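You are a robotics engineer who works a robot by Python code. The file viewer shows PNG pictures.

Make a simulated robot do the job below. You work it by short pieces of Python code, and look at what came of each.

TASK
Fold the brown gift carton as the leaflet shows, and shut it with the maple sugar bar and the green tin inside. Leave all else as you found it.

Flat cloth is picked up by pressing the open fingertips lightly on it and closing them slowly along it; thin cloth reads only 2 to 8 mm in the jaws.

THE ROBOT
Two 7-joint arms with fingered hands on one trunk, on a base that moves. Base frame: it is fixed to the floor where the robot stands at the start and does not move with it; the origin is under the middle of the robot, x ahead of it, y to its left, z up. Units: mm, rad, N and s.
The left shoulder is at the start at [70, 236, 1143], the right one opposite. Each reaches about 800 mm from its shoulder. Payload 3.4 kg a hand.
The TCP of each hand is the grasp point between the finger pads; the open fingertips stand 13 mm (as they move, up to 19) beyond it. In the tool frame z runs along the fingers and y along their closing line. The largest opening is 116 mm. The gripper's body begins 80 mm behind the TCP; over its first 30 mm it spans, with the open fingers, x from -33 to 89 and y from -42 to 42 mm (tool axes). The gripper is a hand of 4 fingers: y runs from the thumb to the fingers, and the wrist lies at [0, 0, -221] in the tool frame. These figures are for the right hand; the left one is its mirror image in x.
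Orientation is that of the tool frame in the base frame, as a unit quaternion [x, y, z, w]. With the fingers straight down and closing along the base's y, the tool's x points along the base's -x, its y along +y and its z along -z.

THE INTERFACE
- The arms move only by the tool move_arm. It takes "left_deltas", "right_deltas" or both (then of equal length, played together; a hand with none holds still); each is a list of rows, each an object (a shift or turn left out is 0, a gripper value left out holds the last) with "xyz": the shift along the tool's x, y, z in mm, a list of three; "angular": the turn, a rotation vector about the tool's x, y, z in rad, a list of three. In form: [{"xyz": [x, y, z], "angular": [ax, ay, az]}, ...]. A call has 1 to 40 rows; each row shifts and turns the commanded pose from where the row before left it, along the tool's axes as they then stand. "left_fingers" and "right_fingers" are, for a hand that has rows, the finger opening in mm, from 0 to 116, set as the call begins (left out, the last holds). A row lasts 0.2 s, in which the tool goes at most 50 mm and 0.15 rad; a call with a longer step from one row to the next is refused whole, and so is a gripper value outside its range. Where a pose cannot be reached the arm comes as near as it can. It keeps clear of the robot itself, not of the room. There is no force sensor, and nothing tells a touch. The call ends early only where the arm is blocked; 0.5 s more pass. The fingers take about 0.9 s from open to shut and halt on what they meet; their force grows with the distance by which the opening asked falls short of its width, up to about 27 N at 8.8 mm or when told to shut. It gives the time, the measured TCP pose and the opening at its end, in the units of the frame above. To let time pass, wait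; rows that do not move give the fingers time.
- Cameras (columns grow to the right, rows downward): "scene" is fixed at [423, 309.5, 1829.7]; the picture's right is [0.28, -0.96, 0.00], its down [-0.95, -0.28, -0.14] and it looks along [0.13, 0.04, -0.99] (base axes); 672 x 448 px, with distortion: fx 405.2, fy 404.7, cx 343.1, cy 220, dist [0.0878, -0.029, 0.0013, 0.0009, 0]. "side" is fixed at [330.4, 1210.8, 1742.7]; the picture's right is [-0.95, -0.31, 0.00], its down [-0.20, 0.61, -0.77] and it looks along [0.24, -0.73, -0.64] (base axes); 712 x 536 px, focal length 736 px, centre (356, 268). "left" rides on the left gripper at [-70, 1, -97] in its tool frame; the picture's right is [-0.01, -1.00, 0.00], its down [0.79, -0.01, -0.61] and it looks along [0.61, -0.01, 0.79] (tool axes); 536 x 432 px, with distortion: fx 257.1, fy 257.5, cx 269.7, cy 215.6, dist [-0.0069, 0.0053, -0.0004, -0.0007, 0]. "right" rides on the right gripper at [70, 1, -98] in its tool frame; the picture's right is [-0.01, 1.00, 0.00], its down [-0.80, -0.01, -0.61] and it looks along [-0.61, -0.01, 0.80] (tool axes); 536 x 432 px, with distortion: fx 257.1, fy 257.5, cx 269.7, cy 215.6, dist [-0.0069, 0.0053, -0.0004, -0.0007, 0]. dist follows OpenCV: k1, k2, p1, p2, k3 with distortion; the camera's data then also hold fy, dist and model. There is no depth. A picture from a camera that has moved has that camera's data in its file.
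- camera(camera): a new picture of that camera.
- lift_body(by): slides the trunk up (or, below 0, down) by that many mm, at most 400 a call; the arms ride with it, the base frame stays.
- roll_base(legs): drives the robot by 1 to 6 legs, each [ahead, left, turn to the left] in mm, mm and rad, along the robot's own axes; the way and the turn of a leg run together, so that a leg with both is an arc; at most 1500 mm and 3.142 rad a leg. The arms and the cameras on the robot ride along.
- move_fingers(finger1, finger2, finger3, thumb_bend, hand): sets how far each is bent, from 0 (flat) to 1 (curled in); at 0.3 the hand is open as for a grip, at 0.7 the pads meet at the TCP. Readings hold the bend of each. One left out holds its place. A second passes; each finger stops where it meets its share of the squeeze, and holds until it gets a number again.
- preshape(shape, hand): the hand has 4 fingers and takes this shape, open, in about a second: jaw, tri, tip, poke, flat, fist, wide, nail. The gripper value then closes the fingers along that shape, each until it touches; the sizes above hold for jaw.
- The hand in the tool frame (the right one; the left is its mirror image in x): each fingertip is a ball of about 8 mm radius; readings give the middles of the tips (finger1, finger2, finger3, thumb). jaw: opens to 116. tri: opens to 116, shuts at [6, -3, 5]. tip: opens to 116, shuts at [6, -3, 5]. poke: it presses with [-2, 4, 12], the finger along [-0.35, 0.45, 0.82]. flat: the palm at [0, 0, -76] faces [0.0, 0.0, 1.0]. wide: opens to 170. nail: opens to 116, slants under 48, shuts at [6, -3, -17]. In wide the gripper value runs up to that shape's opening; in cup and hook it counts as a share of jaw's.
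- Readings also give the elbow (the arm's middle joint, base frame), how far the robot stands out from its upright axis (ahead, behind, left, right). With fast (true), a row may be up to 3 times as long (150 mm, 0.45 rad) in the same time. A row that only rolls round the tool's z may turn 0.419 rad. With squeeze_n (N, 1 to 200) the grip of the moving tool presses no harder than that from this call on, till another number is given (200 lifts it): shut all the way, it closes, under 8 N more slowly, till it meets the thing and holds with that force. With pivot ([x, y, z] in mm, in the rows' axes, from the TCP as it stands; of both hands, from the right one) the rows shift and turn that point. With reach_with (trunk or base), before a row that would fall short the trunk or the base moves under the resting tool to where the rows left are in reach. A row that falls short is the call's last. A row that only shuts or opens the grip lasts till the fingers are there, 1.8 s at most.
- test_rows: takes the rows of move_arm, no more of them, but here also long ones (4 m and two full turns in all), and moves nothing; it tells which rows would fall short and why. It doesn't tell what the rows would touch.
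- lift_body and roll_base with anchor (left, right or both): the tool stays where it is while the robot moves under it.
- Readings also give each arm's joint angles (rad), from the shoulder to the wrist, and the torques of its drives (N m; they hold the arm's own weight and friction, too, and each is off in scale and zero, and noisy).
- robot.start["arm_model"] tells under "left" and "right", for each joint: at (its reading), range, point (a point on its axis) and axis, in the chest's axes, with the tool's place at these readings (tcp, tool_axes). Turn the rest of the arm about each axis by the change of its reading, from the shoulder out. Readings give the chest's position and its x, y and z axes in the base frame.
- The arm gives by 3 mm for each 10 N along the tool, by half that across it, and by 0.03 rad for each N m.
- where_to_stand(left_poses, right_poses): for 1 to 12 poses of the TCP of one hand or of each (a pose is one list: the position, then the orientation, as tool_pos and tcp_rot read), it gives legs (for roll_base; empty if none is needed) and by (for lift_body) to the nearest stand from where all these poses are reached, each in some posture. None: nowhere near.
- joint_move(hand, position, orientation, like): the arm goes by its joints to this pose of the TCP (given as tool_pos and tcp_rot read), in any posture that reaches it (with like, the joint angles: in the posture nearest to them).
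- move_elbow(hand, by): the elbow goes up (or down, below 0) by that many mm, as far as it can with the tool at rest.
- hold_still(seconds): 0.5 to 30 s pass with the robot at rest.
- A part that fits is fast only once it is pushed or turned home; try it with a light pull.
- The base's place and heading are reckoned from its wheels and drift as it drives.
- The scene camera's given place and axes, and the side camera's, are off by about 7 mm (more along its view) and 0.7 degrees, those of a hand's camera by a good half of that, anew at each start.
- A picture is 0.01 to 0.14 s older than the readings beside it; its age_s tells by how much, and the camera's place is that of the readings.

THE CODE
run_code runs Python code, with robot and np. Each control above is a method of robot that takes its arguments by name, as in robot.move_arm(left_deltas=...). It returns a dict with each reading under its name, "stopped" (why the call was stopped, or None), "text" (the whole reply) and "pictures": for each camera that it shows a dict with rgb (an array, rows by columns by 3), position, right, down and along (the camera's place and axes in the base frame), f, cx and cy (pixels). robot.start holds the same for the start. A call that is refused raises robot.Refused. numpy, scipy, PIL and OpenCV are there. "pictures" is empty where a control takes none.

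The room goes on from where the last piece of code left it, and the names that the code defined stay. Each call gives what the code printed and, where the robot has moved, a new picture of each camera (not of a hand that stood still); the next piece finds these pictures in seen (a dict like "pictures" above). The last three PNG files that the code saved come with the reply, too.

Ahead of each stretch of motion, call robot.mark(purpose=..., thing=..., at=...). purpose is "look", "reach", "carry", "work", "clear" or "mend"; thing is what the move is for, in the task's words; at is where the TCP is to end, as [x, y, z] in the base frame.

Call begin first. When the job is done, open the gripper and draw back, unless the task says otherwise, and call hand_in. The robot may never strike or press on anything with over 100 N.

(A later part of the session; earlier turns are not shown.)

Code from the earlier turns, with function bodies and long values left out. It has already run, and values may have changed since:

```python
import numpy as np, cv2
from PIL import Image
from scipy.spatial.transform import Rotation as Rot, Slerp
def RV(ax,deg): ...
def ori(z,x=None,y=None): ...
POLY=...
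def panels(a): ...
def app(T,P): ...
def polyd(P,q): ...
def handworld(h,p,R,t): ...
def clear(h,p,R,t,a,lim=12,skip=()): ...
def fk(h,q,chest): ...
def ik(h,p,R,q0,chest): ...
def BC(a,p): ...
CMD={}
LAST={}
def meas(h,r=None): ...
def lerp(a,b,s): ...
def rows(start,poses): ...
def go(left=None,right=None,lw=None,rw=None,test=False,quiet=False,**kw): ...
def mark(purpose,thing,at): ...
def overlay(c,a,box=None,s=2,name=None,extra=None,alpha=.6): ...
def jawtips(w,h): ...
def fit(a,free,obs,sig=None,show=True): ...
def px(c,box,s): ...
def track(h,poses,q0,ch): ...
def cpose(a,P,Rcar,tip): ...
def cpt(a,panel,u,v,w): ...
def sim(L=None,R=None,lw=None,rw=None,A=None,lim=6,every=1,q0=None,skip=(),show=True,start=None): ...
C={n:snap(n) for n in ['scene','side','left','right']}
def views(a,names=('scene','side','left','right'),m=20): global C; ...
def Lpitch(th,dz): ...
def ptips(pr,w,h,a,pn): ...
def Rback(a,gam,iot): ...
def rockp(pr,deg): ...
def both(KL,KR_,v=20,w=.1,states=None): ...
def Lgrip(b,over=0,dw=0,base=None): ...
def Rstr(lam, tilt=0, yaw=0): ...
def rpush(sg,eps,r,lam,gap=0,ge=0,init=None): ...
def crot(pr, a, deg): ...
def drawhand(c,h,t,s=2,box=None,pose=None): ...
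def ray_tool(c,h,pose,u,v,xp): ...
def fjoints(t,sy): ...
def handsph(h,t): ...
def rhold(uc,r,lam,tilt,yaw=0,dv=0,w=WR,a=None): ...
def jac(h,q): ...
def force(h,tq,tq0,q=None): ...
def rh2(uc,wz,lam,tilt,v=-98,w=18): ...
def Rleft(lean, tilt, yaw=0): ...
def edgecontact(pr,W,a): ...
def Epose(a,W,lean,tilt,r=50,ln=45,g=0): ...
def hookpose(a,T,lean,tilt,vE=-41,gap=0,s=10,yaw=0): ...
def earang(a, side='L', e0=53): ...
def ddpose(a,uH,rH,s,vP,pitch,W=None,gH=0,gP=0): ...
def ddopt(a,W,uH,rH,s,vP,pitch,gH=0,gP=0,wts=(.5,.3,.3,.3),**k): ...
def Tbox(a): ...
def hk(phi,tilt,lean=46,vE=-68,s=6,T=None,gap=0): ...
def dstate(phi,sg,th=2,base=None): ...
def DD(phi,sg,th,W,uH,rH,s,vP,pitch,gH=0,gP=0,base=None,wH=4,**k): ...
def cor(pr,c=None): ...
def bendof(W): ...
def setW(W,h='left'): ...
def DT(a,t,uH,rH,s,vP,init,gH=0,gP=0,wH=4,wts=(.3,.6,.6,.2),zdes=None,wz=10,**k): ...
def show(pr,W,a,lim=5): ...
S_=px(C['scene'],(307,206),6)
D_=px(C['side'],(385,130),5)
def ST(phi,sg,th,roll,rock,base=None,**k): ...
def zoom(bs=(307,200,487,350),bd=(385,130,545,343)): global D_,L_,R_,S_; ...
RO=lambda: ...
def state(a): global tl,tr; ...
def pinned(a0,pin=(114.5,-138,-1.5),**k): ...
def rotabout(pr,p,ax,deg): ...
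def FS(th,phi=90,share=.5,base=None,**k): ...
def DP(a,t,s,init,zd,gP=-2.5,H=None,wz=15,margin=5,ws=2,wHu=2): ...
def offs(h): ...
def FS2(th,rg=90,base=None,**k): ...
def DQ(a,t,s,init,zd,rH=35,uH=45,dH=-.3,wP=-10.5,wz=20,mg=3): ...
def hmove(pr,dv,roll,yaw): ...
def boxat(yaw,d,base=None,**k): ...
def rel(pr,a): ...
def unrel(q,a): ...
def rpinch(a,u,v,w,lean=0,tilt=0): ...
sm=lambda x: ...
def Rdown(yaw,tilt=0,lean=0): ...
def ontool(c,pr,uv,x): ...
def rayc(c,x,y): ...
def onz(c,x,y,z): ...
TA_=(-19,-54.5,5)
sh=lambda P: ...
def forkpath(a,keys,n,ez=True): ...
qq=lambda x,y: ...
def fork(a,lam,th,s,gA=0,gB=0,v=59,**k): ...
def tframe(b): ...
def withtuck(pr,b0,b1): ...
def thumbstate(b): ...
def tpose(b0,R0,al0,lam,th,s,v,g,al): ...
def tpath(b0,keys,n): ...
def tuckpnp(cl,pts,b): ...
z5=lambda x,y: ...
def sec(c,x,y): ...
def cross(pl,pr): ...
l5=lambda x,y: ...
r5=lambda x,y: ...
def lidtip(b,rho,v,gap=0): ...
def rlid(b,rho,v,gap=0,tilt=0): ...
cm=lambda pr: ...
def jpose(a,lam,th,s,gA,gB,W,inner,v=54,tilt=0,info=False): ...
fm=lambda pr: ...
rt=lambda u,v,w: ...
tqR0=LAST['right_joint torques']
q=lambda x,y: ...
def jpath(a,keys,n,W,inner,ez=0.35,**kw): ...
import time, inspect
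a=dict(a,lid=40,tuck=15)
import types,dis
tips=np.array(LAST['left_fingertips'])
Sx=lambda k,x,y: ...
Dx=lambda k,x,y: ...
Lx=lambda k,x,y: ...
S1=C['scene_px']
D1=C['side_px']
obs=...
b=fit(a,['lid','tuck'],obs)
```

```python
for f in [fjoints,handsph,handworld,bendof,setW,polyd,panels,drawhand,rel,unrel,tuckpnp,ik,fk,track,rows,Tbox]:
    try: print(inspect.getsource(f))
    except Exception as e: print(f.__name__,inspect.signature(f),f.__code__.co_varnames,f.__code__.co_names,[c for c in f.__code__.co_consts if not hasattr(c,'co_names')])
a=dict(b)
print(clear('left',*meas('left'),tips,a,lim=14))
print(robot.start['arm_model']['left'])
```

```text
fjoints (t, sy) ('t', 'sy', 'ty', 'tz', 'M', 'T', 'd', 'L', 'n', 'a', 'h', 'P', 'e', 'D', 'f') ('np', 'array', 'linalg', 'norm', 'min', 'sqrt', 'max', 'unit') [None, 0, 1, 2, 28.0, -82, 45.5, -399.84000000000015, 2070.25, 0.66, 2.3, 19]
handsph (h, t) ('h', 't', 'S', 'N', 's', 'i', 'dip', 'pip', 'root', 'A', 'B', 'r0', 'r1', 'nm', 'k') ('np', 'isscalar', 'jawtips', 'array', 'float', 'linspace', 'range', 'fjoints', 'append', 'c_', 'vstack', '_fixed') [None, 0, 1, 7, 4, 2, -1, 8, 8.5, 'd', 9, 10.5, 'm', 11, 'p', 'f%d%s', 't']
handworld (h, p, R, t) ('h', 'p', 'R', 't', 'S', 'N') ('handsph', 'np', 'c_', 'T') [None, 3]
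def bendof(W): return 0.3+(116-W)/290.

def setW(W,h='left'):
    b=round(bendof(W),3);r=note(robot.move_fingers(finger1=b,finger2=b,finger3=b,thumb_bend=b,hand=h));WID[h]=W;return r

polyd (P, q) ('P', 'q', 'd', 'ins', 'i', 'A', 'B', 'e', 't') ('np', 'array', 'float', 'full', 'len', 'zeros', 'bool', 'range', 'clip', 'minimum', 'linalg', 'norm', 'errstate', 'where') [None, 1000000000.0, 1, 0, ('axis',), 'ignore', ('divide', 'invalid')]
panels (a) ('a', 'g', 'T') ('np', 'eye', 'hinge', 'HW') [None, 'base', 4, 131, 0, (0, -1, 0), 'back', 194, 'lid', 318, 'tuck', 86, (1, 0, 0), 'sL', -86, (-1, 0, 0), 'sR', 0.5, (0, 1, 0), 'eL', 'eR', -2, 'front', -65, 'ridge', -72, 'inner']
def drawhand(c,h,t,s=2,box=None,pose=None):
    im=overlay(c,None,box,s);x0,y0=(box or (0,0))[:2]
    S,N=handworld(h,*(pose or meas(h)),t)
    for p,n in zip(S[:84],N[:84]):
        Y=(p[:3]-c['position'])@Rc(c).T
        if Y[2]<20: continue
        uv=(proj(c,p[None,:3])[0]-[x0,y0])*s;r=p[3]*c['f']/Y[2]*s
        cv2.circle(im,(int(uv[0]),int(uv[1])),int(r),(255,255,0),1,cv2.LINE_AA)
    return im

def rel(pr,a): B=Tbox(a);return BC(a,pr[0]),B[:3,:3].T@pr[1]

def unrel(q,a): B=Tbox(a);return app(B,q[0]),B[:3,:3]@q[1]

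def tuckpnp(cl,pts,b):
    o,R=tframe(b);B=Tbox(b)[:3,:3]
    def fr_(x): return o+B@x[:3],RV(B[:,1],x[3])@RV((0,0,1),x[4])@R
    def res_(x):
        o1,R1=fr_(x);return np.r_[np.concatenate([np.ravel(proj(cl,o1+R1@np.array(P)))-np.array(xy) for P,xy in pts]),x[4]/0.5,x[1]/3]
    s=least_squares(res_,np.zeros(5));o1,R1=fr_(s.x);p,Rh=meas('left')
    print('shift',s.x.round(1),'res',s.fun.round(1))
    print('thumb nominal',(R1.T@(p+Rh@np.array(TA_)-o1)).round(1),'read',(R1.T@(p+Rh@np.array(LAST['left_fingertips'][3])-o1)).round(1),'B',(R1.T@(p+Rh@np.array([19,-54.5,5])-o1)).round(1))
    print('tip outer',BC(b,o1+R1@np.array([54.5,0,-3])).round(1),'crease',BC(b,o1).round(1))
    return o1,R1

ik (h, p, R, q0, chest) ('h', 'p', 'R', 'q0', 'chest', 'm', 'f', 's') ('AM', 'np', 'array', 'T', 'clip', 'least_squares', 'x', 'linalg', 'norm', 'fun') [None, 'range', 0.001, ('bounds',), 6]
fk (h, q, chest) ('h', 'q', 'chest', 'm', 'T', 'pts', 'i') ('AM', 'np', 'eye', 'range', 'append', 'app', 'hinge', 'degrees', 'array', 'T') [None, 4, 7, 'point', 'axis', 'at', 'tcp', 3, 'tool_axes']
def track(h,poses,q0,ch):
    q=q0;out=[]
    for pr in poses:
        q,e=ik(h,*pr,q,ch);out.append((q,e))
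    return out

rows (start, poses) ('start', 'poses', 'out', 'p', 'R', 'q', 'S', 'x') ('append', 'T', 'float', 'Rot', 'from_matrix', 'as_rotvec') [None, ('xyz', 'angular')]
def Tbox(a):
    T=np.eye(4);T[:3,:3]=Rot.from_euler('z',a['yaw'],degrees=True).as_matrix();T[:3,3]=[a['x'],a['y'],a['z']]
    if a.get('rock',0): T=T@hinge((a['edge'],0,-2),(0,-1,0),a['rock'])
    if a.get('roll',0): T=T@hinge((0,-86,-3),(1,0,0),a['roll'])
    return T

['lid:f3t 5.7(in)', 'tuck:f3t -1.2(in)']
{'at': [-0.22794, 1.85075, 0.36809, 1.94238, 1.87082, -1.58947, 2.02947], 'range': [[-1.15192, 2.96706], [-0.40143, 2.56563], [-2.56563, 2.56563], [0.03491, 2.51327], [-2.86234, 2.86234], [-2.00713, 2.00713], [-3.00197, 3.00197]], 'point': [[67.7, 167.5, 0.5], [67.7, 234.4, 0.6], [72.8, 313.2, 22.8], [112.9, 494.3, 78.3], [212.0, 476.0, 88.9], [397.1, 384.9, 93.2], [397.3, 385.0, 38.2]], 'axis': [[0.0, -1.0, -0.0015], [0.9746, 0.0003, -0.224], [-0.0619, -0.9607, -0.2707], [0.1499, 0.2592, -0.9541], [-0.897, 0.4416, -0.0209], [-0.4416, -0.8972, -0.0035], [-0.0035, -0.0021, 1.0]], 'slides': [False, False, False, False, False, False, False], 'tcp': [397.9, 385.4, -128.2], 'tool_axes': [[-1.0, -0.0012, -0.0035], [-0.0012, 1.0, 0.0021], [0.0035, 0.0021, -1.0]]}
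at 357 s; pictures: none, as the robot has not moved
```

```python
for W in (10,14,20,30,42):
    S,N=handsph('left',W);print(W,[(n,s.round(1).tolist()) for s,n in zip(S,N) if n.startswith('f3')][:21:3]);print(fjoints(jawtips(W,'left')[2],-1))
print(list(dict.fromkeys(N)))
Image.fromarray(drawhand(C['left'],'left',tips,2.5)).save('a.png')
import dis
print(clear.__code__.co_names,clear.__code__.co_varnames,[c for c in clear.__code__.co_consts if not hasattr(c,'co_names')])
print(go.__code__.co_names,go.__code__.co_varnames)
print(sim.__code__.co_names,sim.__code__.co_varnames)
```

```text
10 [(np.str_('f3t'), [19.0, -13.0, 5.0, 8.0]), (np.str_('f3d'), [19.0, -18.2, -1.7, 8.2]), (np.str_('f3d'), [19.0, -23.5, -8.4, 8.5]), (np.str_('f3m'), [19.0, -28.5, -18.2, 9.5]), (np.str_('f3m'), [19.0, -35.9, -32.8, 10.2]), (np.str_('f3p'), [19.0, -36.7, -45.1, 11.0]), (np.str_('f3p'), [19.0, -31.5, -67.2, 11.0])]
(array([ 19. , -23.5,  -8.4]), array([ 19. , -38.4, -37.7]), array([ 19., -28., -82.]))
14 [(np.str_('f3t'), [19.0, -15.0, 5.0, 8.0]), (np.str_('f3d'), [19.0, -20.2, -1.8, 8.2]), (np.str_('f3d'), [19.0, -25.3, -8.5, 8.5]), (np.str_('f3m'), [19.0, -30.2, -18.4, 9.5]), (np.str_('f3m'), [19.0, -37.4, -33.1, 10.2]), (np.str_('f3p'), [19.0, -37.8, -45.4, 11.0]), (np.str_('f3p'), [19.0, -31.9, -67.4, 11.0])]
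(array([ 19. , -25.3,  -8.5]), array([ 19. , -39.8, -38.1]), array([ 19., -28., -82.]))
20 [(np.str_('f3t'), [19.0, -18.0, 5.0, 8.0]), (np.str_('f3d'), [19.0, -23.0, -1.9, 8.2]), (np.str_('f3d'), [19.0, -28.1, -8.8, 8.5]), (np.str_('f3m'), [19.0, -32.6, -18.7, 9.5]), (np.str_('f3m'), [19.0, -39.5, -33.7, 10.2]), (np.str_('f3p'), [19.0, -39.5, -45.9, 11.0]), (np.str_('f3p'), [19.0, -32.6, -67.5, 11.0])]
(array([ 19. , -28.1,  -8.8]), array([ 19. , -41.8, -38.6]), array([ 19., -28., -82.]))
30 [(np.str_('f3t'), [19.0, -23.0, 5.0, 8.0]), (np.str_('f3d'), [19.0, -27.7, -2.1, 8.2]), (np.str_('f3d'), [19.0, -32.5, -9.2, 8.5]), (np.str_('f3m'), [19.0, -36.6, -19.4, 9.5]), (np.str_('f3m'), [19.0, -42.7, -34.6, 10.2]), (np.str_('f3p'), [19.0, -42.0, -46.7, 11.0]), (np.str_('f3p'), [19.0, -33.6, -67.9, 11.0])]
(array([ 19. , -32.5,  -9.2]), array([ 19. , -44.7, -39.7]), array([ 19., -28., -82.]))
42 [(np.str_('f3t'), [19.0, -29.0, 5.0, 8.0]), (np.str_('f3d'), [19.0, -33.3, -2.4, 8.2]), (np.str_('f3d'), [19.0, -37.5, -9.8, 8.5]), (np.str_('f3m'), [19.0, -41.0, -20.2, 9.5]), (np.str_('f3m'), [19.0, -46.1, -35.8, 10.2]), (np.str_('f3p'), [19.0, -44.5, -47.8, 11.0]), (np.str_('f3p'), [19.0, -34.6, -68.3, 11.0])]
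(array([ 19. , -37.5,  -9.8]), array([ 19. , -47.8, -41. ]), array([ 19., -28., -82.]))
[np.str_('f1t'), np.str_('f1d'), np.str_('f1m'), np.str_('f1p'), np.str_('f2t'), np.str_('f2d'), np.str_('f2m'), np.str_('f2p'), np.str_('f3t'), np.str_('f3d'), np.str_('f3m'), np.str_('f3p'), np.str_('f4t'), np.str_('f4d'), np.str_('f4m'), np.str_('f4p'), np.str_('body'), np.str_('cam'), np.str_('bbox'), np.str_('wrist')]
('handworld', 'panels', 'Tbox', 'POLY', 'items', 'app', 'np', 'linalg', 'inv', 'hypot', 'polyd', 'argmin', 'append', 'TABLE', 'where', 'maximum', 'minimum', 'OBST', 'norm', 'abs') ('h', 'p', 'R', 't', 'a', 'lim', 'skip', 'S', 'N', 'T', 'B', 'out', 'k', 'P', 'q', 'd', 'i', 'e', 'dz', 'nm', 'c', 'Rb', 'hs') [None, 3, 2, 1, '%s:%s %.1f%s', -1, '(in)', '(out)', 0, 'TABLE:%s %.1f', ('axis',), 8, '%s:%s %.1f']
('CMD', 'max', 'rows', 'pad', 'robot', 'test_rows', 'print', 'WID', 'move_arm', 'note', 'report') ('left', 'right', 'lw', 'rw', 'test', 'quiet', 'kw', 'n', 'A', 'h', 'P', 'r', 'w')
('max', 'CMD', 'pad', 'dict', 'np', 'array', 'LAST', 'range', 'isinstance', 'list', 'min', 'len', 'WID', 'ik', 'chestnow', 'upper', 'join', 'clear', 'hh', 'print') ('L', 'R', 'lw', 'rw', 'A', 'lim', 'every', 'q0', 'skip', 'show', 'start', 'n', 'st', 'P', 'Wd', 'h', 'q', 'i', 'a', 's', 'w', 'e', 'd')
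at 357 s; pictures: a.png
```

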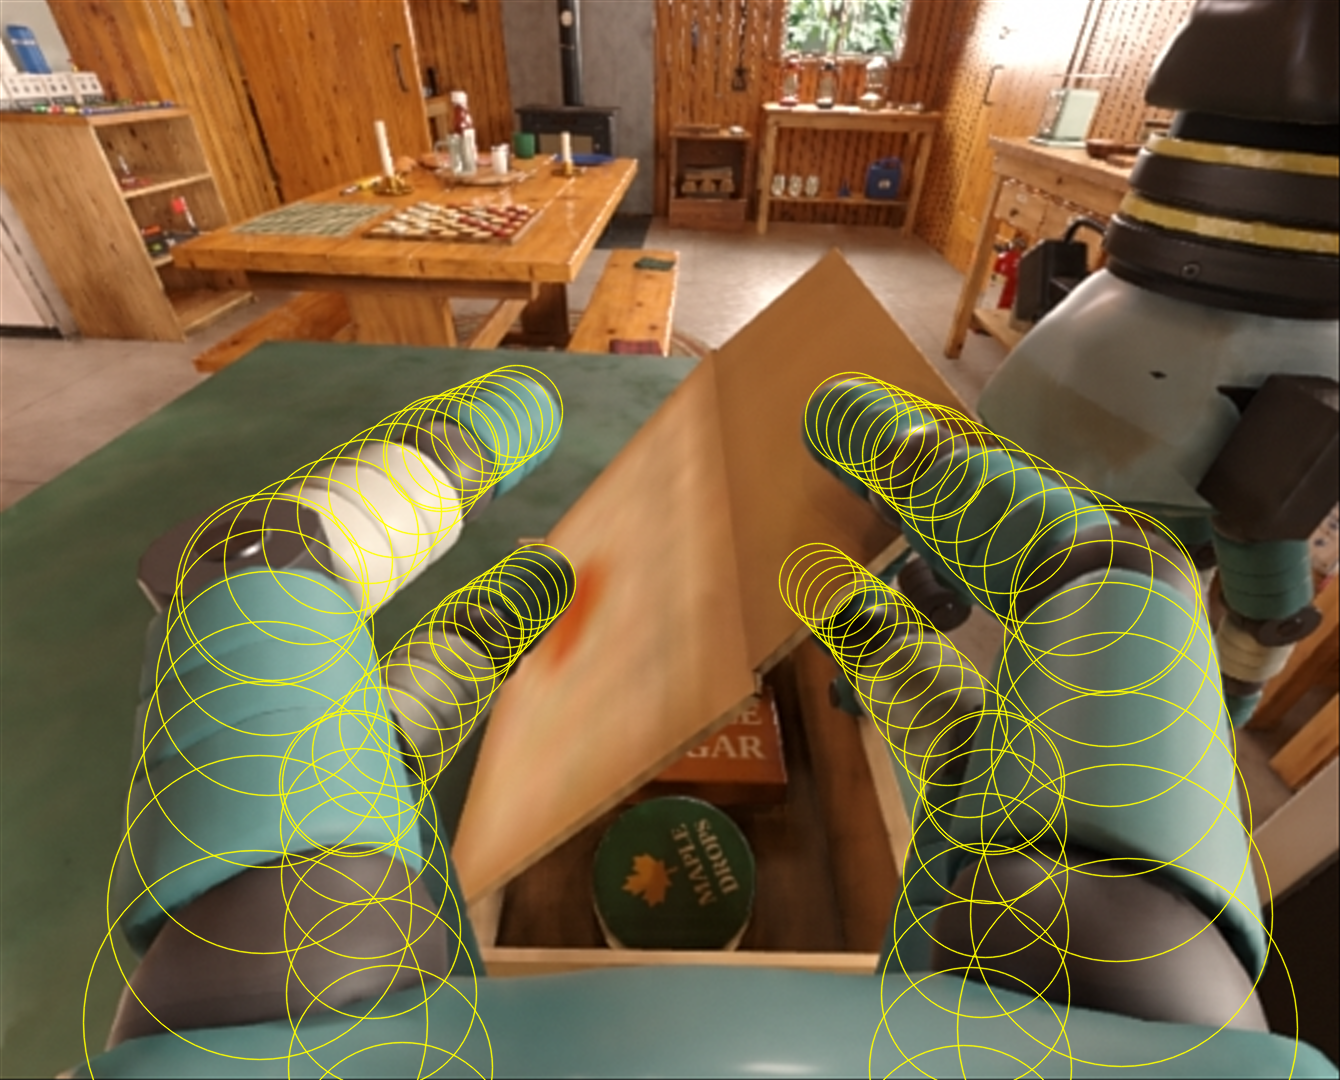

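```python
from scipy.optimize import least_squares as lsq
from scipy.interpolate import PchipInterpolator
def fgap(pr,W,b,fi,pn,side,h='left'):
    S,N=handworld(h,*pr,W);m=np.array([n.startswith('f%d'%fi) for n in N]);S=S[m]
    T=Tbox(b)@panels(b)[pn];Q=app(np.linalg.inv(T),S[:,:3]);d=np.maximum(polyd(POLY[pn],Q[:,:2]),0)
    dz=(-3-Q[:,2]) if side=='out' else Q[:,2]
    g=np.where(d>0,np.hypot(d,np.maximum(dz,0)),dz)-S[:,3];i=g.argmin();return g[i],Q[i]
print(fgap(meas('left'),tips,a,4,'tuck','out'),fgap(meas('left'),tips,a,3,'tuck','in'),POLY['tuck'],POLY['lid'])
print(polyd(POLY['tuck'],np.array([[340,0],[340,90.]])))
def zpose(a,lam,th,s,tau,W,gA=0,gB=0,v=58,ref=3,info=False):
    b=dict(a,lid=lam,tuck=th);tp=jawtips(W,'left')[3]
    def mk(x):
        R=ori((0,-1,0),y=(np.cos(np.radians(x[1])),0,np.sin(np.radians(x[1]))))@RV((1,0,0),tau)
        return cpose(a,cpt(b,'tuck',317.5+s,v,-11-x[0]),R,tp)
    def r(x):
        pr=mk(x);g3=min(fgap(pr,W,b,3,'lid','in')[0],fgap(pr,W,b,3,'tuck','in')[0]) if ref==3 else fgap(pr,W,b,2,'lid','out')[0]
        return [fgap(pr,W,b,4,'tuck','out')[0]-gA,g3-gB]
    n_t=s*np.sin(np.radians(th))-11*np.cos(np.radians(th))
    x=lsq(r,[gA+1,lam-3+np.degrees(np.arcsin(np.clip((n_t-8)/38,-1,1)))],diff_step=1e-4).x;pr=mk(x)
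    if info:
        G=lambda *k:round(fgap(pr,W,b,*k)[0],1)
        print((lam,th,s,tau,W),'psi %.0f'%x[1],'off %.1f'%x[0],'thumb',G(4,'tuck','out'),fgap(pr,W,b,4,'tuck','out')[1].round(0),'i2',G(3,'lid','in'),G(3,'tuck','in'),'i1',G(2,'lid','out'),'i0',G(1,'lid','out'),G(1,'tuck','out'),[c for c in clear('left',*pr,W,b,lim=10) if not c.startswith(('lid','tuck'))])
    return pr
for W in (12,16):
  for k in [(42,3,36,0),(42,25,34,8),(43,50,32,16),(44,75,30,22),(46,100,29,25),(50,116,28,25),(62,116,28,25),(67,114,27,25),(72,104,24,25),(76,100,18,25)]: zpose(a,*k,W,info=True)
```

```text
(np.float64(0.7738725932087291), array([364.2,  69.9, -12.5])) (np.float64(-1.221158848251207), array([330.5,  54.3,   6.8])) [(318, 77), (372.5, 66), (372.5, -66), (318, -77)] [(194, 83), (318, 83), (318, -83), (194, -83)]
[ 0.  17.1]
(42, 3, 36, 0, 12) psi -3 off 7.8 thumb 0.0 [361.  71. -11.] i2 3.7 -0.0 i1 1.4 i0 31.0 27.7 []
(42, 25, 34, 8, 12) psi 22 off 6.5 thumb 0.0 [357.  73. -11.] i2 1.5 -0.0 i1 6.1 i0 30.6 27.1 []
(43, 50, 32, 16, 12) psi 49 off 4.8 thumb 0.0 [354.  74. -11.] i2 -0.0 1.4 i1 7.6 i0 28.9 25.0 []
(44, 75, 30, 22, 12) psi 66 off 3.0 thumb 0.0 [351.  74. -11.] i2 -0.0 7.0 i1 4.5 i0 23.2 19.8 []
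(46, 100, 29, 25, 12) psi 77 off 1.6 thumb -0.0 [349.  72. -11.] i2 -0.0 14.2 i1 2.1 i0 12.5 11.8 []
(50, 116, 28, 25, 12) psi 80 off 0.7 thumb -0.0 [349.  72. -11.] i2 -0.0 17.6 i1 2.4 i0 3.2 3.6 []
(62, 116, 28, 25, 12) psi 92 off 0.7 thumb -0.0 [349.  72. -11.] i2 -0.0 17.6 i1 2.4 i0 3.2 3.6 []
(67, 114, 27, 25, 12) psi 95 off 0.8 thumb -0.0 [348.  72. -11.] i2 -0.0 17.6 i1 2.7 i0 4.1 3.9 []
(72, 104, 24, 25, 12) psi 95 off 1.2 thumb -0.0 [345.  75. -11.] i2 -0.0 16.8 i1 3.9 i0 8.2 6.5 ['sL:f4m 6.3(out)', 'eL:f4m 8.7(in)', 'front:f4m 8.9(in)', 'ridge:f4m 6.8(out)', 'inner:f4m 6.8(out)']
(76, 100, 18, 25, 12) psi 89 off 1.2 thumb -0.0 [339.  75. -12.] i2 -0.0 17.0 i1 5.5 i0 7.1 6.0 ['sL:f3m 3.3(out)', 'eL:f4m 6.2(in)', 'front:f4m 5.9(in)', 'ridge:f4m 4.6(out)', 'inner:f4m 4.6(in)']
(42, 3, 36, 0, 16) psi -2 off 7.7 thumb 0.0 [361.  72. -11.] i2 3.6 -0.0 i1 4.5 i0 32.6 30.5 []
(42, 25, 34, 8, 16) psi 22 off 6.4 thumb 0.0 [357.  73. -11.] i2 1.4 -0.0 i1 10.0 i0 32.4 30.0 []
(43, 50, 32, 16, 16) psi 49 off 4.6 thumb 0.0 [354.  74. -11.] i2 -0.0 1.5 i1 11.4 i0 30.6 27.7 []
(44, 75, 30, 22, 16) psi 66 off 2.9 thumb 0.0 [351.  74. -11.] i2 -0.0 7.1 i1 7.9 i0 24.7 22.0 []
(46, 100, 29, 25, 16) psi 77 off 1.5 thumb -0.0 [349.  72. -11.] i2 -0.0 14.3 i1 5.1 i0 14.5 13.2 []
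(50, 116, 28, 25, 16) psi 80 off 0.7 thumb -0.0 [348.  72. -11.] i2 -0.0 17.6 i1 5.5 i0 5.1 4.0 []
(62, 116, 28, 25, 16) psi 92 off 0.7 thumb -0.0 [348.  72. -11.] i2 -0.0 17.6 i1 5.5 i0 5.1 4.0 []
(67, 114, 27, 25, 16) psi 95 off 0.7 thumb -0.0 [347.  72. -11.] i2 -0.0 17.6 i1 5.9 i0 6.0 4.5 []
(72, 104, 24, 25, 16) psi 95 off 1.2 thumb -0.0 [345.  75. -11.] i2 -0.0 16.8 i1 7.1 i0 9.8 7.9 ['sL:f4m 6.8(out)', 'eL:f4m 9.2(in)', 'front:f4m 9.4(in)', 'ridge:f4m 7.1(out)', 'inner:f4m 7.1(out)']
(76, 100, 18, 25, 16) psi 89 off 1.1 thumb -0.0 [339.  75. -12.] i2 -0.0 17.0 i1 8.9 i0 9.1 8.5 ['sL:f3m 3.8(out)', 'eL:f4m 6.6(in)', 'front:f4m 6.4(in)', 'ridge:f4m 5.0(out)', 'inner:f4m 5.0(in)']
at 357 s; pictures: none, as the robot has not moved
```

```python
rt_=np.array(LAST['right_fingertips']);pR=meas('right')
S,N=handworld('right',*pR,rt_)
def rgap(b):
    T=Tbox(b)@panels(b)['tuck'];Q=app(np.linalg.inv(T),S[:,:3]);d=np.maximum(polyd(POLY['tuck'],Q[:,:2]),0)
    return (np.hypot(d,np.maximum(np.abs(Q[:,2]+1.5)-1.5,0))-S[:,3]).min()
print('    ',[th for th in range(0,125,10)])
for lam in (30,34,38,42,46,50,54,58,60,62,64,66,68,70): print(lam,[int(rgap(dict(a,lid=lam,tuck=th))) for th in range(0,125,10)])
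print([BC(a,s[:3]).round(0).tolist()+[s[3].round(0)] for s,n in zip(S,N) if n.startswith('f3')][::2])
def zpath(a,keys,n,W,ez=0.35,**kw):
    K_=np.array(keys,float);Z=lambda k:zpose(a,k[0],k[1],k[2],k[3],W,gA=k[4],gB=k[5],**kw);Ps=[Z(k) for k in K_]
    t=np.r_[0,np.cumsum([max(np.linalg.norm(Rot.from_matrix(p[1].T@q_[1]).as_rotvec())/0.13,np.linalg.norm(p[0]-q_[0])/12) for p,q_ in zip(Ps[:-1],Ps[1:])])]
    print('rows needed',t.round(1))
    f=PchipInterpolator(t/t[-1],K_,axis=0);x=np.arange(1,n+1)/n;x=(1-ez)*x+ez*(3*x*x-2*x**3)
    ks=f(x);return [Z(k) for k in ks],[dict(a,lid=k[0],tuck=k[1]) for k in ks],ks
keys=[(38,6,36,0,0,0),(36,25,34,8,0,0),(36,50,32,16,0,0),(38,75,30,22,0,0),(43,97,29,25,0,0),(52,110,28,25,0,1)]
P,A,ks=zpath(a,keys,20,14)
sim(L=P,lw=14,A=A,lim=8,every=2)
print(rel(P[0],a)[0],rel(meas('left'),a)[0])
```

```text
[0, 10, 20, 30, 40, 50, 60, 70, 80, 90, 100, 110, 120]
30 [75, 67, 60, 54, 50, 47, 45, 44, 41, 40, 40, 43, 49]
34 [64, 56, 50, 45, 41, 38, 37, 34, 32, 31, 32, 37, 43]
38 [54, 46, 40, 35, 32, 30, 28, 24, 23, 23, 25, 31, 37]
42 [44, 37, 31, 27, 24, 22, 18, 15, 14, 15, 19, 25, 31]
46 [34, 28, 23, 19, 16, 11, 8, 6, 6, 9, 13, 19, 26]
50 [25, 19, 15, 12, 6, 2, -1, -2, 0, 3, 8, 14, 22]
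54 [17, 12, 8, 1, -3, -6, -8, -8, -5, -2, 3, 10, 19]
58 [9, 4, -2, -8, -10, -9, -10, -9, -9, -6, 0, 7, 15]
60 [5, 0, -6, -10, -11, -11, -8, -9, -9, -8, -2, 5, 13]
62 [2, -5, -11, -10, -10, -10, -10, -9, -9, -8, -3, 3, 12]
64 [-3, -9, -11, -11, -11, -9, -9, -9, -9, -8, -6, 2, 12]
66 [-7, -10, -11, -11, -10, -9, -8, -9, -9, -8, -5, 3, 11]
68 [-11, -11, -11, -10, -10, -9, -9, -9, -8, -8, -4, 3, 11]
70 [-11, -11, -10, -10, -9, -9, -9, -9, -8, -8, -3, 3, 10]
[[4.0, 8.0, 70.0, np.float64(8.0)], [2.0, 8.0, 75.0, np.float64(8.0)], [-1.0, 8.0, 80.0, np.float64(8.0)], [-3.0, 8.0, 85.0, np.float64(8.0)], [-5.0, 8.0, 90.0, np.float64(9.0)], [-10.0, 8.0, 100.0, np.float64(10.0)], [-15.0, 8.0, 110.0, np.float64(10.0)], [-17.0, 8.0, 115.0, np.float64(11.0)], [-23.0, 8.0, 129.0, np.float64(11.0)], [-30.0, 8.0, 142.0, np.float64(11.0)], [-36.0, 8.0, 156.0, np.float64(11.0)]]
rows needed [ 0.   2.9  6.5  9.1 10.9 12.6]
 0 L q[0.6 0.6 -0.5 1.4 2.3 -1.4 0.2] ['lid:f3t 3.0(in)', 'tuck:f3t -0.0(in)']
 2 L q[0.7 0.6 -0.5 1.3 2.3 -1.4 0.1] ['lid:f3t 2.3(in)', 'tuck:f3t 0.0(in)']
 4 L q[0.7 0.6 -0.5 1.3 2.3 -1.5 -0.1] ['lid:f3t 1.5(in)', 'tuck:f3t -0.0(in)']
 6 L q[0.8 0.6 -0.5 1.2 2.2 -1.6 -0.2] ['lid:f3t 0.8(in)', 'tuck:f3t 0.0(in)']
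 8 L q[0.8 0.6 -0.5 1.2 2.2 -1.6 -0.4] ['lid:f3t -0.0(in)', 'tuck:f3t 0.4(in)']
10 L q[0.8 0.6 -0.5 1.3 2.1 -1.6 -0.5] ['lid:f3t -0.0(in)', 'tuck:f4m 0.8(out)']
12 L q[0.8 0.6 -0.5 1.3 2.1 -1.6 -0.6] ['lid:f3t -0.0(in)', 'tuck:f4m 0.8(out)']
14 L q[0.8 0.6 -0.5 1.4 2.0 -1.6 -0.8] ['lid:f3t -0.0(in)', 'tuck:f4m 0.8(out)']
16 L q[0.7 0.6 -0.5 1.5 1.9 -1.5 -0.9] ['lid:f3t 0.0(in)', 'tuck:f4m 0.8(out)']
18 L q[0.7 0.6 -0.5 1.5 1.9 -1.5 -0.9] ['lid:f3t 0.6(in)', 'tuck:f4m 0.9(out)']
19 L q[0.6 0.7 -0.5 1.6 1.9 -1.5 -1.0] ['lid:f3t 1.0(in)', 'tuck:f4m 0.9(out)']
[ 66.7  62.7 182.2] [ 70.5  59.9 180.2]
at 357 s; pictures: none, as the robot has not moved
```

```python
keys=[(39,5,36,0,0,0),(37,25,34,8,0,0),(37,50,32,16,0,0),(38,75,30,22,0,0),(43,96,29,25,0,0),(51,107,28,25,0,1)]
P,A,ks=zpath(a,keys,19,14)
P0=zpose(a,39,5,36,0,14)
P=[lerp(meas('left'),P0,0.6),P0]+P
of=offs('left');print(CMD['left'][0]-meas('left')[0])
Pc=[of(p) for p in P]
go(left=Pc,lw=14,test=True)
mark('work','lid tuck of the gift carton',Pc[-1][0])
r=go(left=Pc,lw=14)
print(meas('left')[0]-P[-1][0],force('right',LAST['right_joint torques'],tqR0))
a=dict(a,lid=51,tuck=107);views(a)
print(LAST['left_fingertips'])
```

```text
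rows needed [ 0.   3.   6.6  9.1 10.8 12.4]
[ 2.2 -0.8  1.3]
21 rows: every row is in reach
left fingertips at the last pose, as now bent (base frame): [[510.0, 236.0, 1025.0], [548.0, 235.0, 1018.0], [539.0, 260.0, 966.0], [501.0, 261.0, 973.0]]
t 361.4 stopped None
left [523.  253.  999.7] err (array([-4.73,  0.73,  0.77]), array([ 0.27,  0.14, -0.05])) w 14.3 q [0.658, 0.667, -0.475, 1.578, 1.93, -1.471, -0.944] tq [11.92, 3.31, 4.58, 3.44, 0.01, 0.33, -0.06] 
   tips [[-19.1, 13.6, 4.5], [19.1, 13.9, 4.3], [18.6, -13.9, 3.2], [-19.1, -12.6, 4.3]] bend [0.67, 0.66, 0.66, 0.65] elbow [268.5, 541.8, 1010.7]
right [419.8 188.6 934.7] err (array([0.64, 2.82, 6.5 ]), array([ 0.2 , -1.86, -0.21])) w 115.5 q [1.719, 0.195, -1.751, 1.785, -1.489, 1.389, 1.602] tq [6.08, -0.82, 1.0, 1.44, 1.21, 0.21, 0.06] 
   tips [[18.9, 66.4, 4.9], [-19.0, 65.5, 4.1], [-19.0, -66.2, 5.4], [17.7, -66.3, 4.8]] bend [0.3, 0.3, 0.3, 0.27] elbow [380.7, -111.4, 1204.8]
[-2.6 -0.1  2.1] (array([ -3.8,  -0.9, -19.1]), array([-48., 327.,  -7.]), array([ 0.2, -0.2, -0.2, -0.4,  0.1, -0. , -0. ]))
scene (336, 170, 470, 296) 5.821
side (333, 168, 480, 335) 4.671
[[-19.1, 13.6, 4.5], [19.1, 13.9, 4.3], [18.6, -13.9, 3.2], [-19.1, -12.6, 4.3]]
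at 362 s; pictures: scene, left, side, a.png, b.png
```

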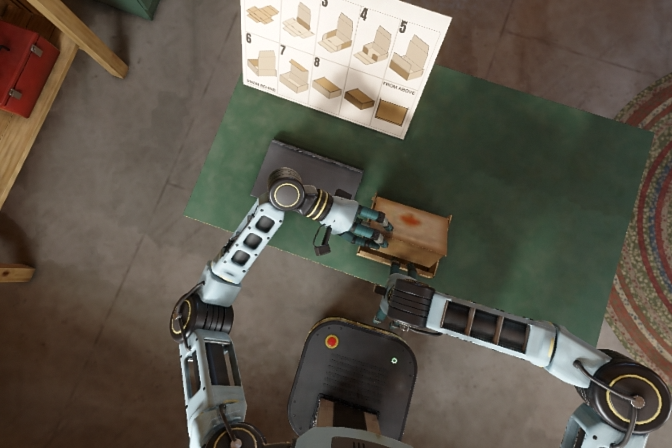

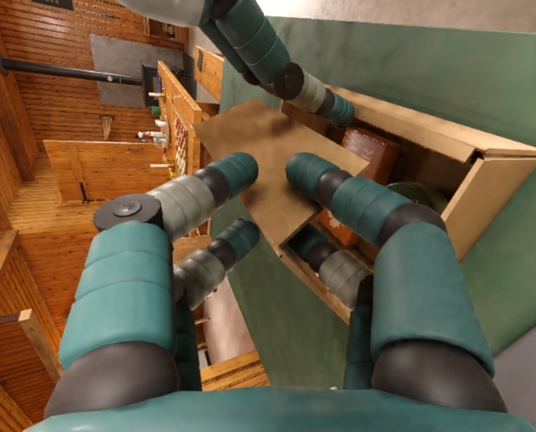

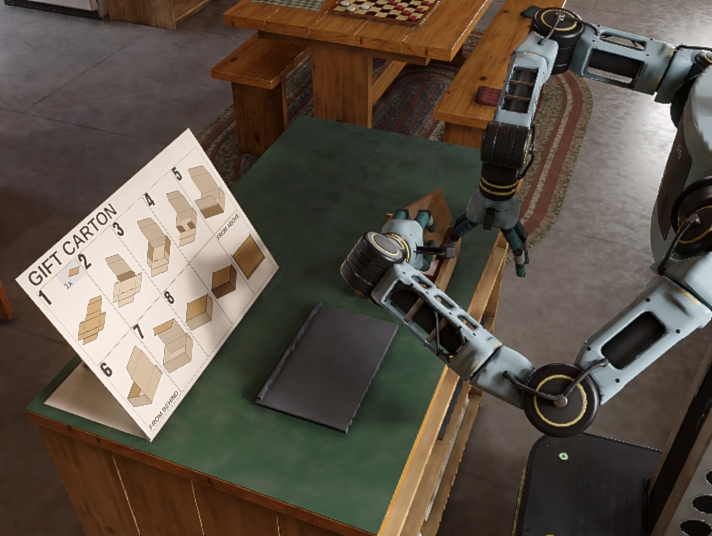

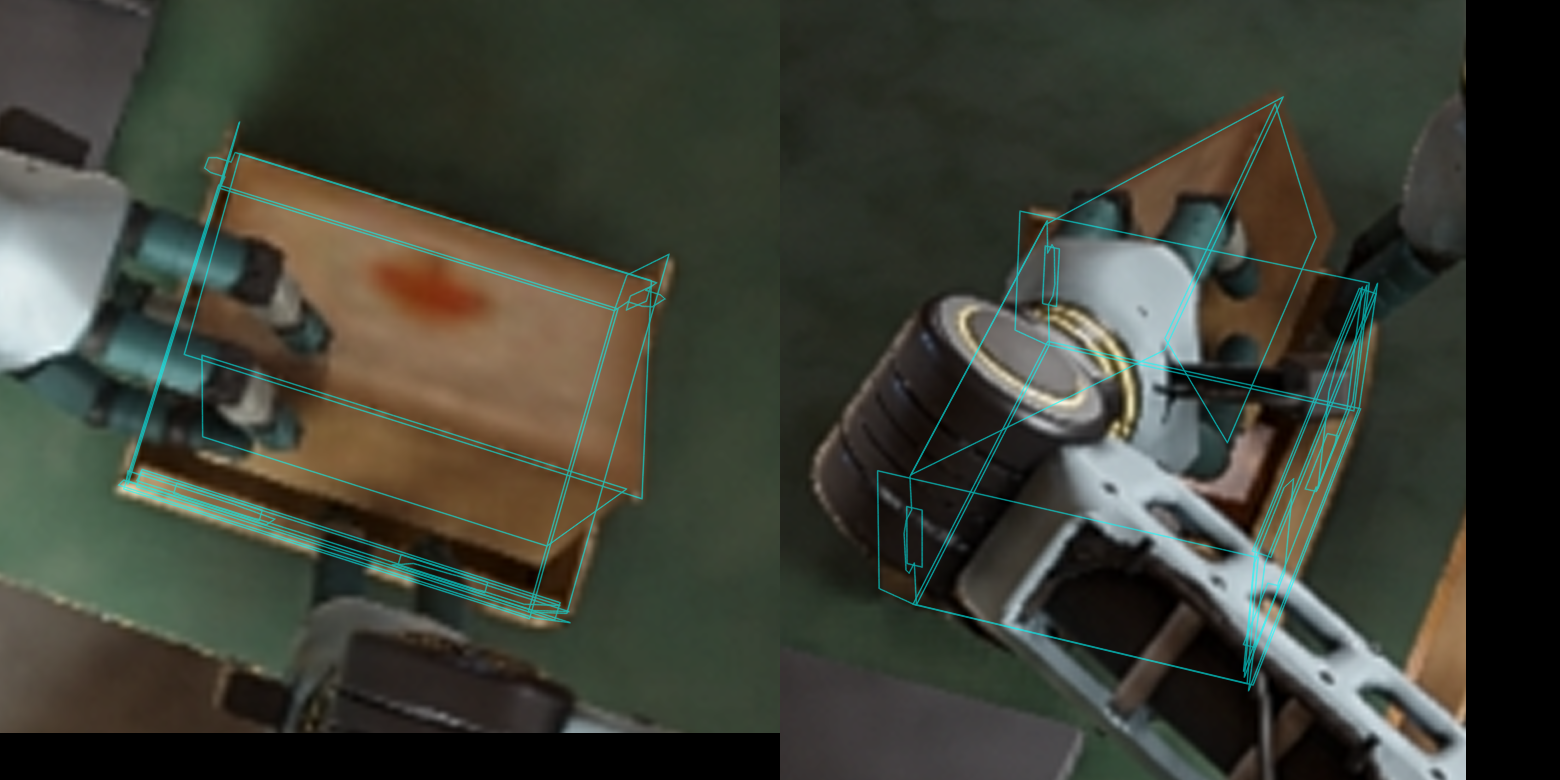

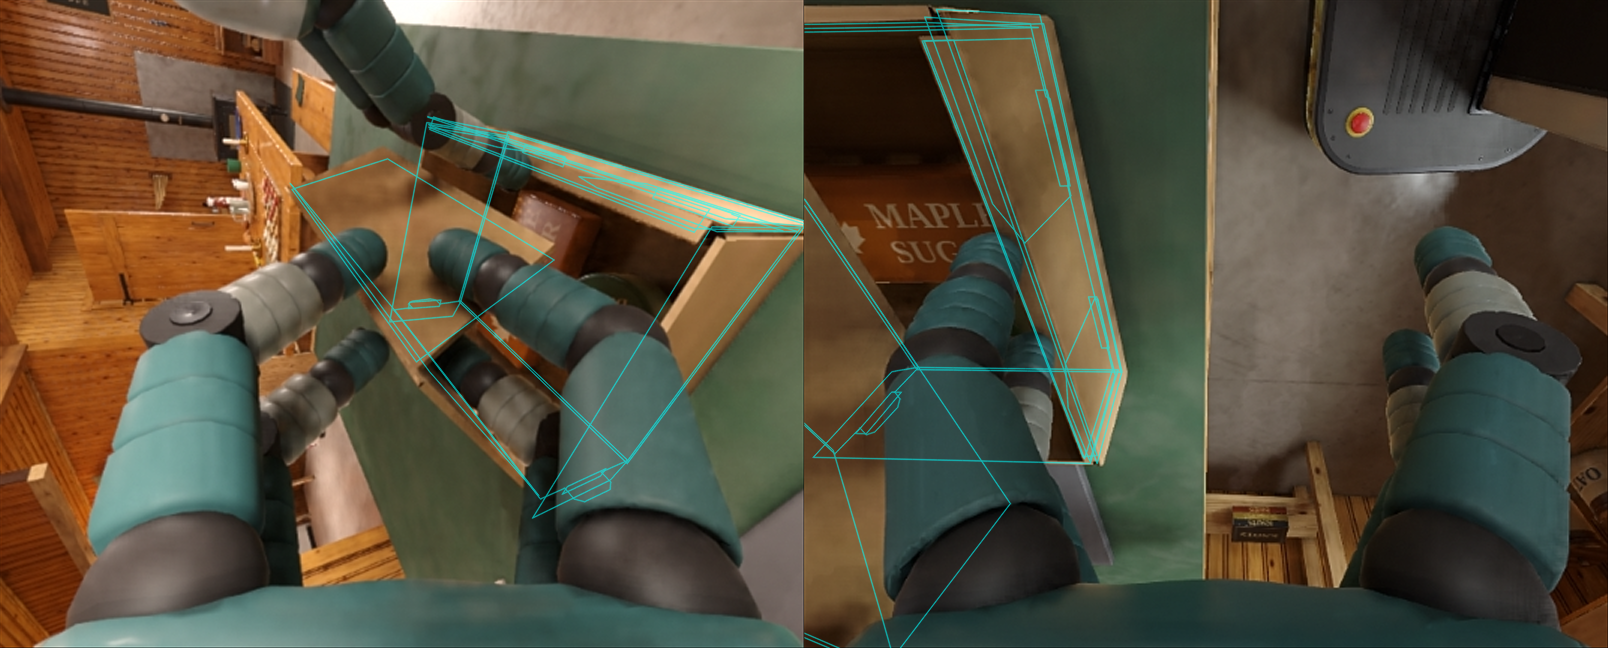

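```python
zoom()
Image.fromarray(np.hstack([overlay(C['left'],None,(180,60,420,300),4),overlay(C['right'],None,(0,100,240,340),4)])).save('b.png')
```

```text
at 362 s; pictures: a.png, b.png
```

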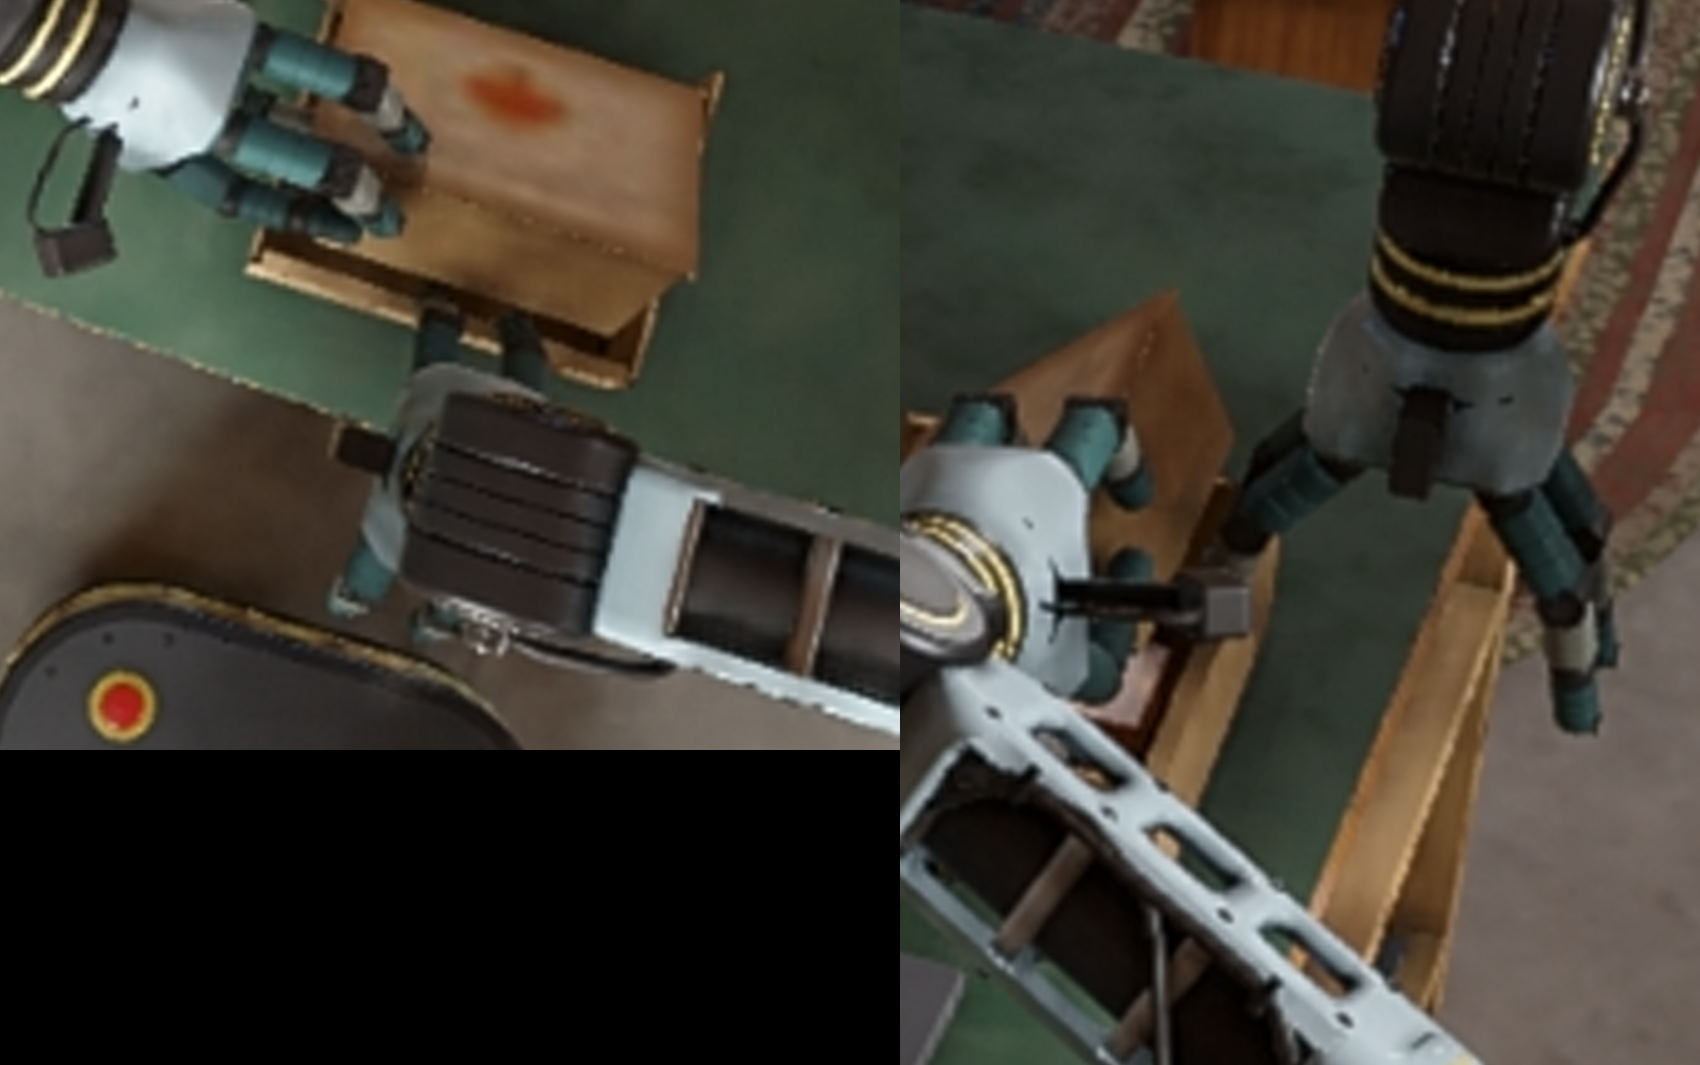

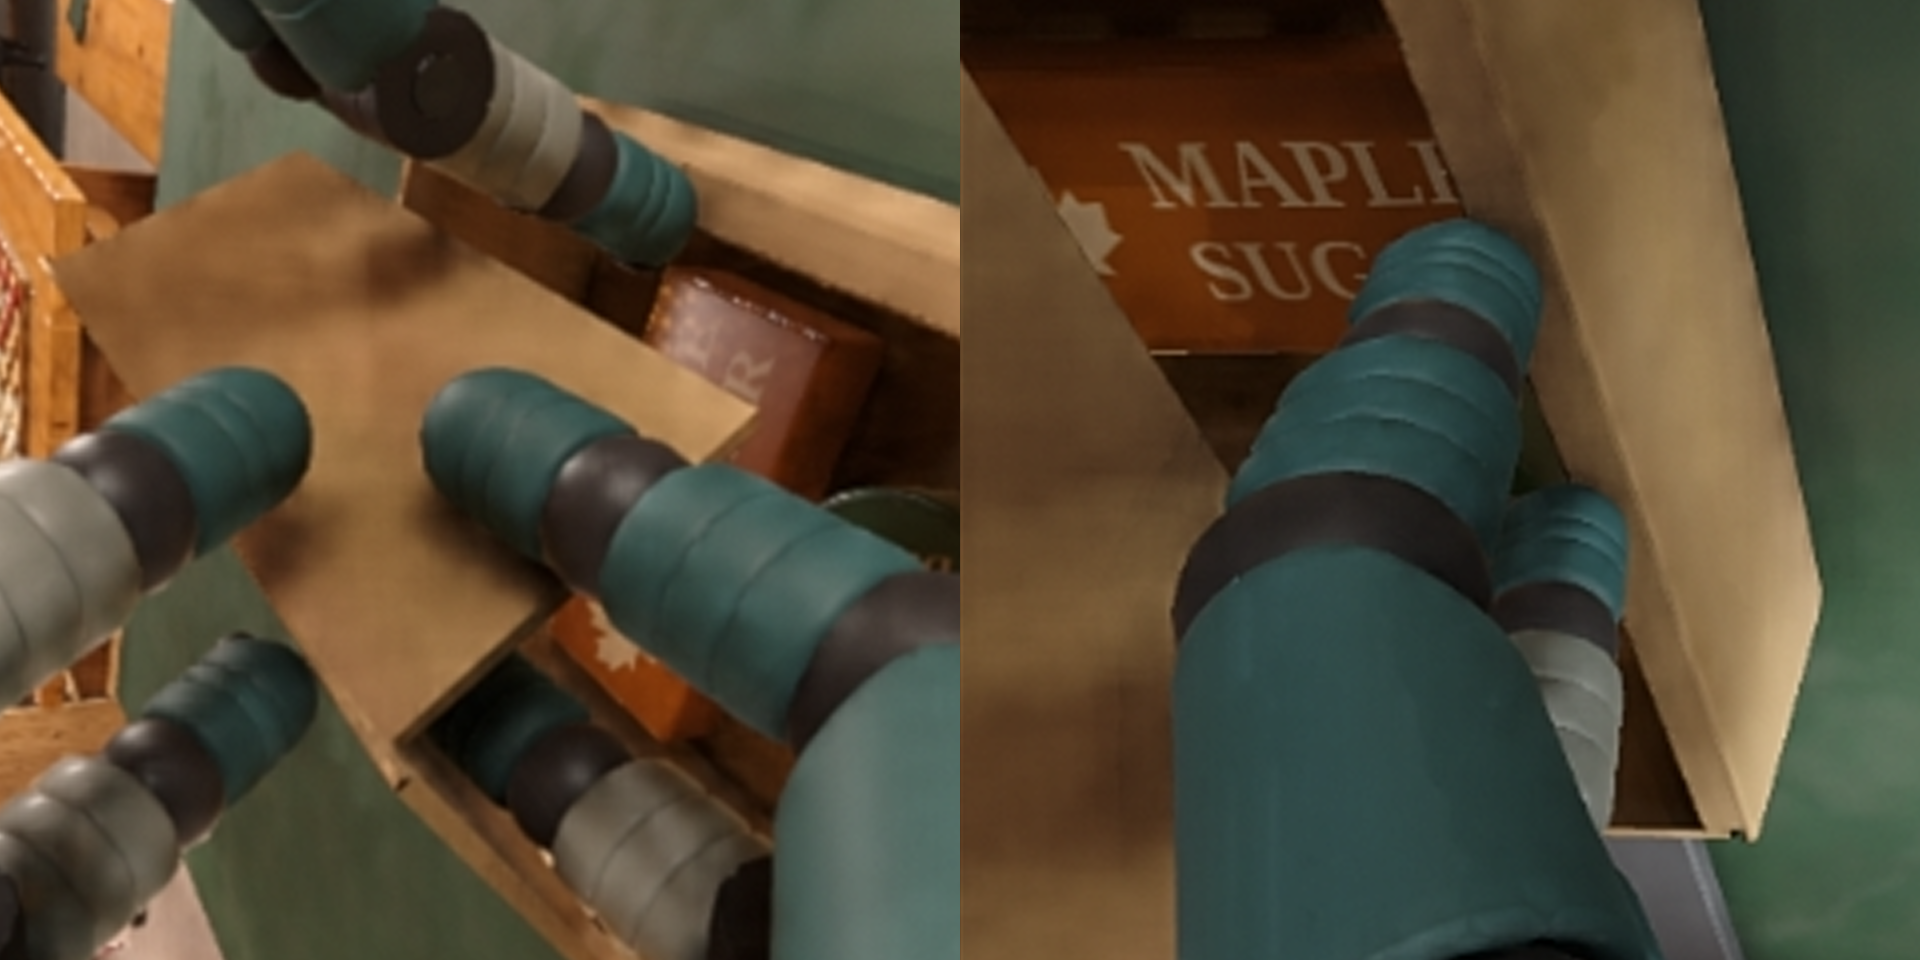

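```python
L4=px(C['left'],(180,60),4);R4=px(C['right'],(-240,100),4)
obs=[S_(('tuck',372,-66,-3),610,337),S_(('lid',317.5,-83,-3),695,274),D_(('tuck',372,-66,-3),1236,440),D_(('lid',317.5,-83,-3),1175,288),
 L4(('tuck',372,-66,-3),303,151),L4(('tuck',372,66,-3),757,408),L4(('tuck',318,77,-3),393,742),L4(('lid',317.5,83,-3),390,792)]
b=fit(a,['lid','tuck'],obs)
b2=fit(a,['lid','tuck','x','y','yaw'],obs)
def edgew(c,xy,b):
    # where the ray through xy meets the tuck's outer plane
    o,Rr_=tframe(b);d=rayc(c,*xy);d=d[1] if isinstance(d,tuple) else d
    return o,Rr_,d
for bb in (b,b2):
    print('tip',BC(bb,cpt(bb,'tuck',372,0,-3)).round(1) if False else cpt(bb,'tuck',372,0,-3).round(1),'rgap',rgap(bb).round(1))
    tp=np.array(LAST['left_fingertips'])
    print([ (k,fgap(meas('left'),tp,bb,*k)[0].round(1)) for k in [(4,'tuck','out'),(3,'lid','in'),(2,'lid','out'),(1,'tuck','out')]],fgap(meas('left'),tp,bb,4,'tuck','out')[1].round(1))
Image.fromarray(np.hstack([overlay(C['left'],b,(180,60,420,300),4),overlay(C['right'],b,(0,100,240,340),4)])).save('b.png')
```

```text
{'lid': '51.4+-0.3', 'tuck': '100.2+-0.7'} cam shifts [-0.1  0.2 -0.  -0.  -0.   0.   2.5  1.  -0.1]
[(('tuck', 372, -66, -3), [0.1, 0.0]), (('lid', 317.5, -83, -3), [0.5, -0.1]), (('tuck', 372, -66, -3), [0.2, -0.3]), (('lid', 317.5, -83, -3), [-0.3, 0.3]), (('tuck', 372, -66, -3), [-0.6, 0.1]), (('tuck', 372, 66, -3), [0.1, 0.1]), (('tuck', 318, 77, -3), [-1.0, -4.0]), (('lid', 317.5, 83, -3), [4.7, 0.4])]
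{'lid': '51.4+-0.7', 'tuck': '100.0+-1.4', 'x': '482.9+-1.7', 'y': '198.8+-0.9', 'yaw': '-1.8+-0.3'} cam shifts [-0.1  0.  -0.  -0.1 -0.1  0.1  2.   0.2 -0.2]
[(('tuck', 372, -66, -3), [-0.1, -0.1]), (('lid', 317.5, -83, -3), [0.3, -0.2]), (('tuck', 372, -66, -3), [0.1, -0.1]), (('lid', 317.5, -83, -3), [-0.4, 0.4]), (('tuck', 372, -66, -3), [-0.4, -0.3]), (('tuck', 372, 66, -3), [0.0, 0.4]), (('tuck', 318, 77, -3), [-1.0, -3.9]), (('lid', 317.5, 83, -3), [4.8, 0.5])]
tip [11.4  0.  98.8] rgap 6.9
[((4, 'tuck', 'out'), np.float64(0.0)), ((3, 'lid', 'in'), np.float64(-0.8)), ((2, 'lid', 'out'), np.float64(3.3)), ((1, 'tuck', 'out'), np.float64(10.3))] [346.9  74.1 -11.6]
tip [11.2  0.  98.8] rgap 7.2
[((4, 'tuck', 'out'), np.float64(0.4)), ((3, 'lid', 'in'), np.float64(-0.3)), ((2, 'lid', 'out'), np.float64(2.9)), ((1, 'tuck', 'out'), np.float64(10.8))] [347.3  73.4 -12.2]
at 362 s; pictures: b.png
```

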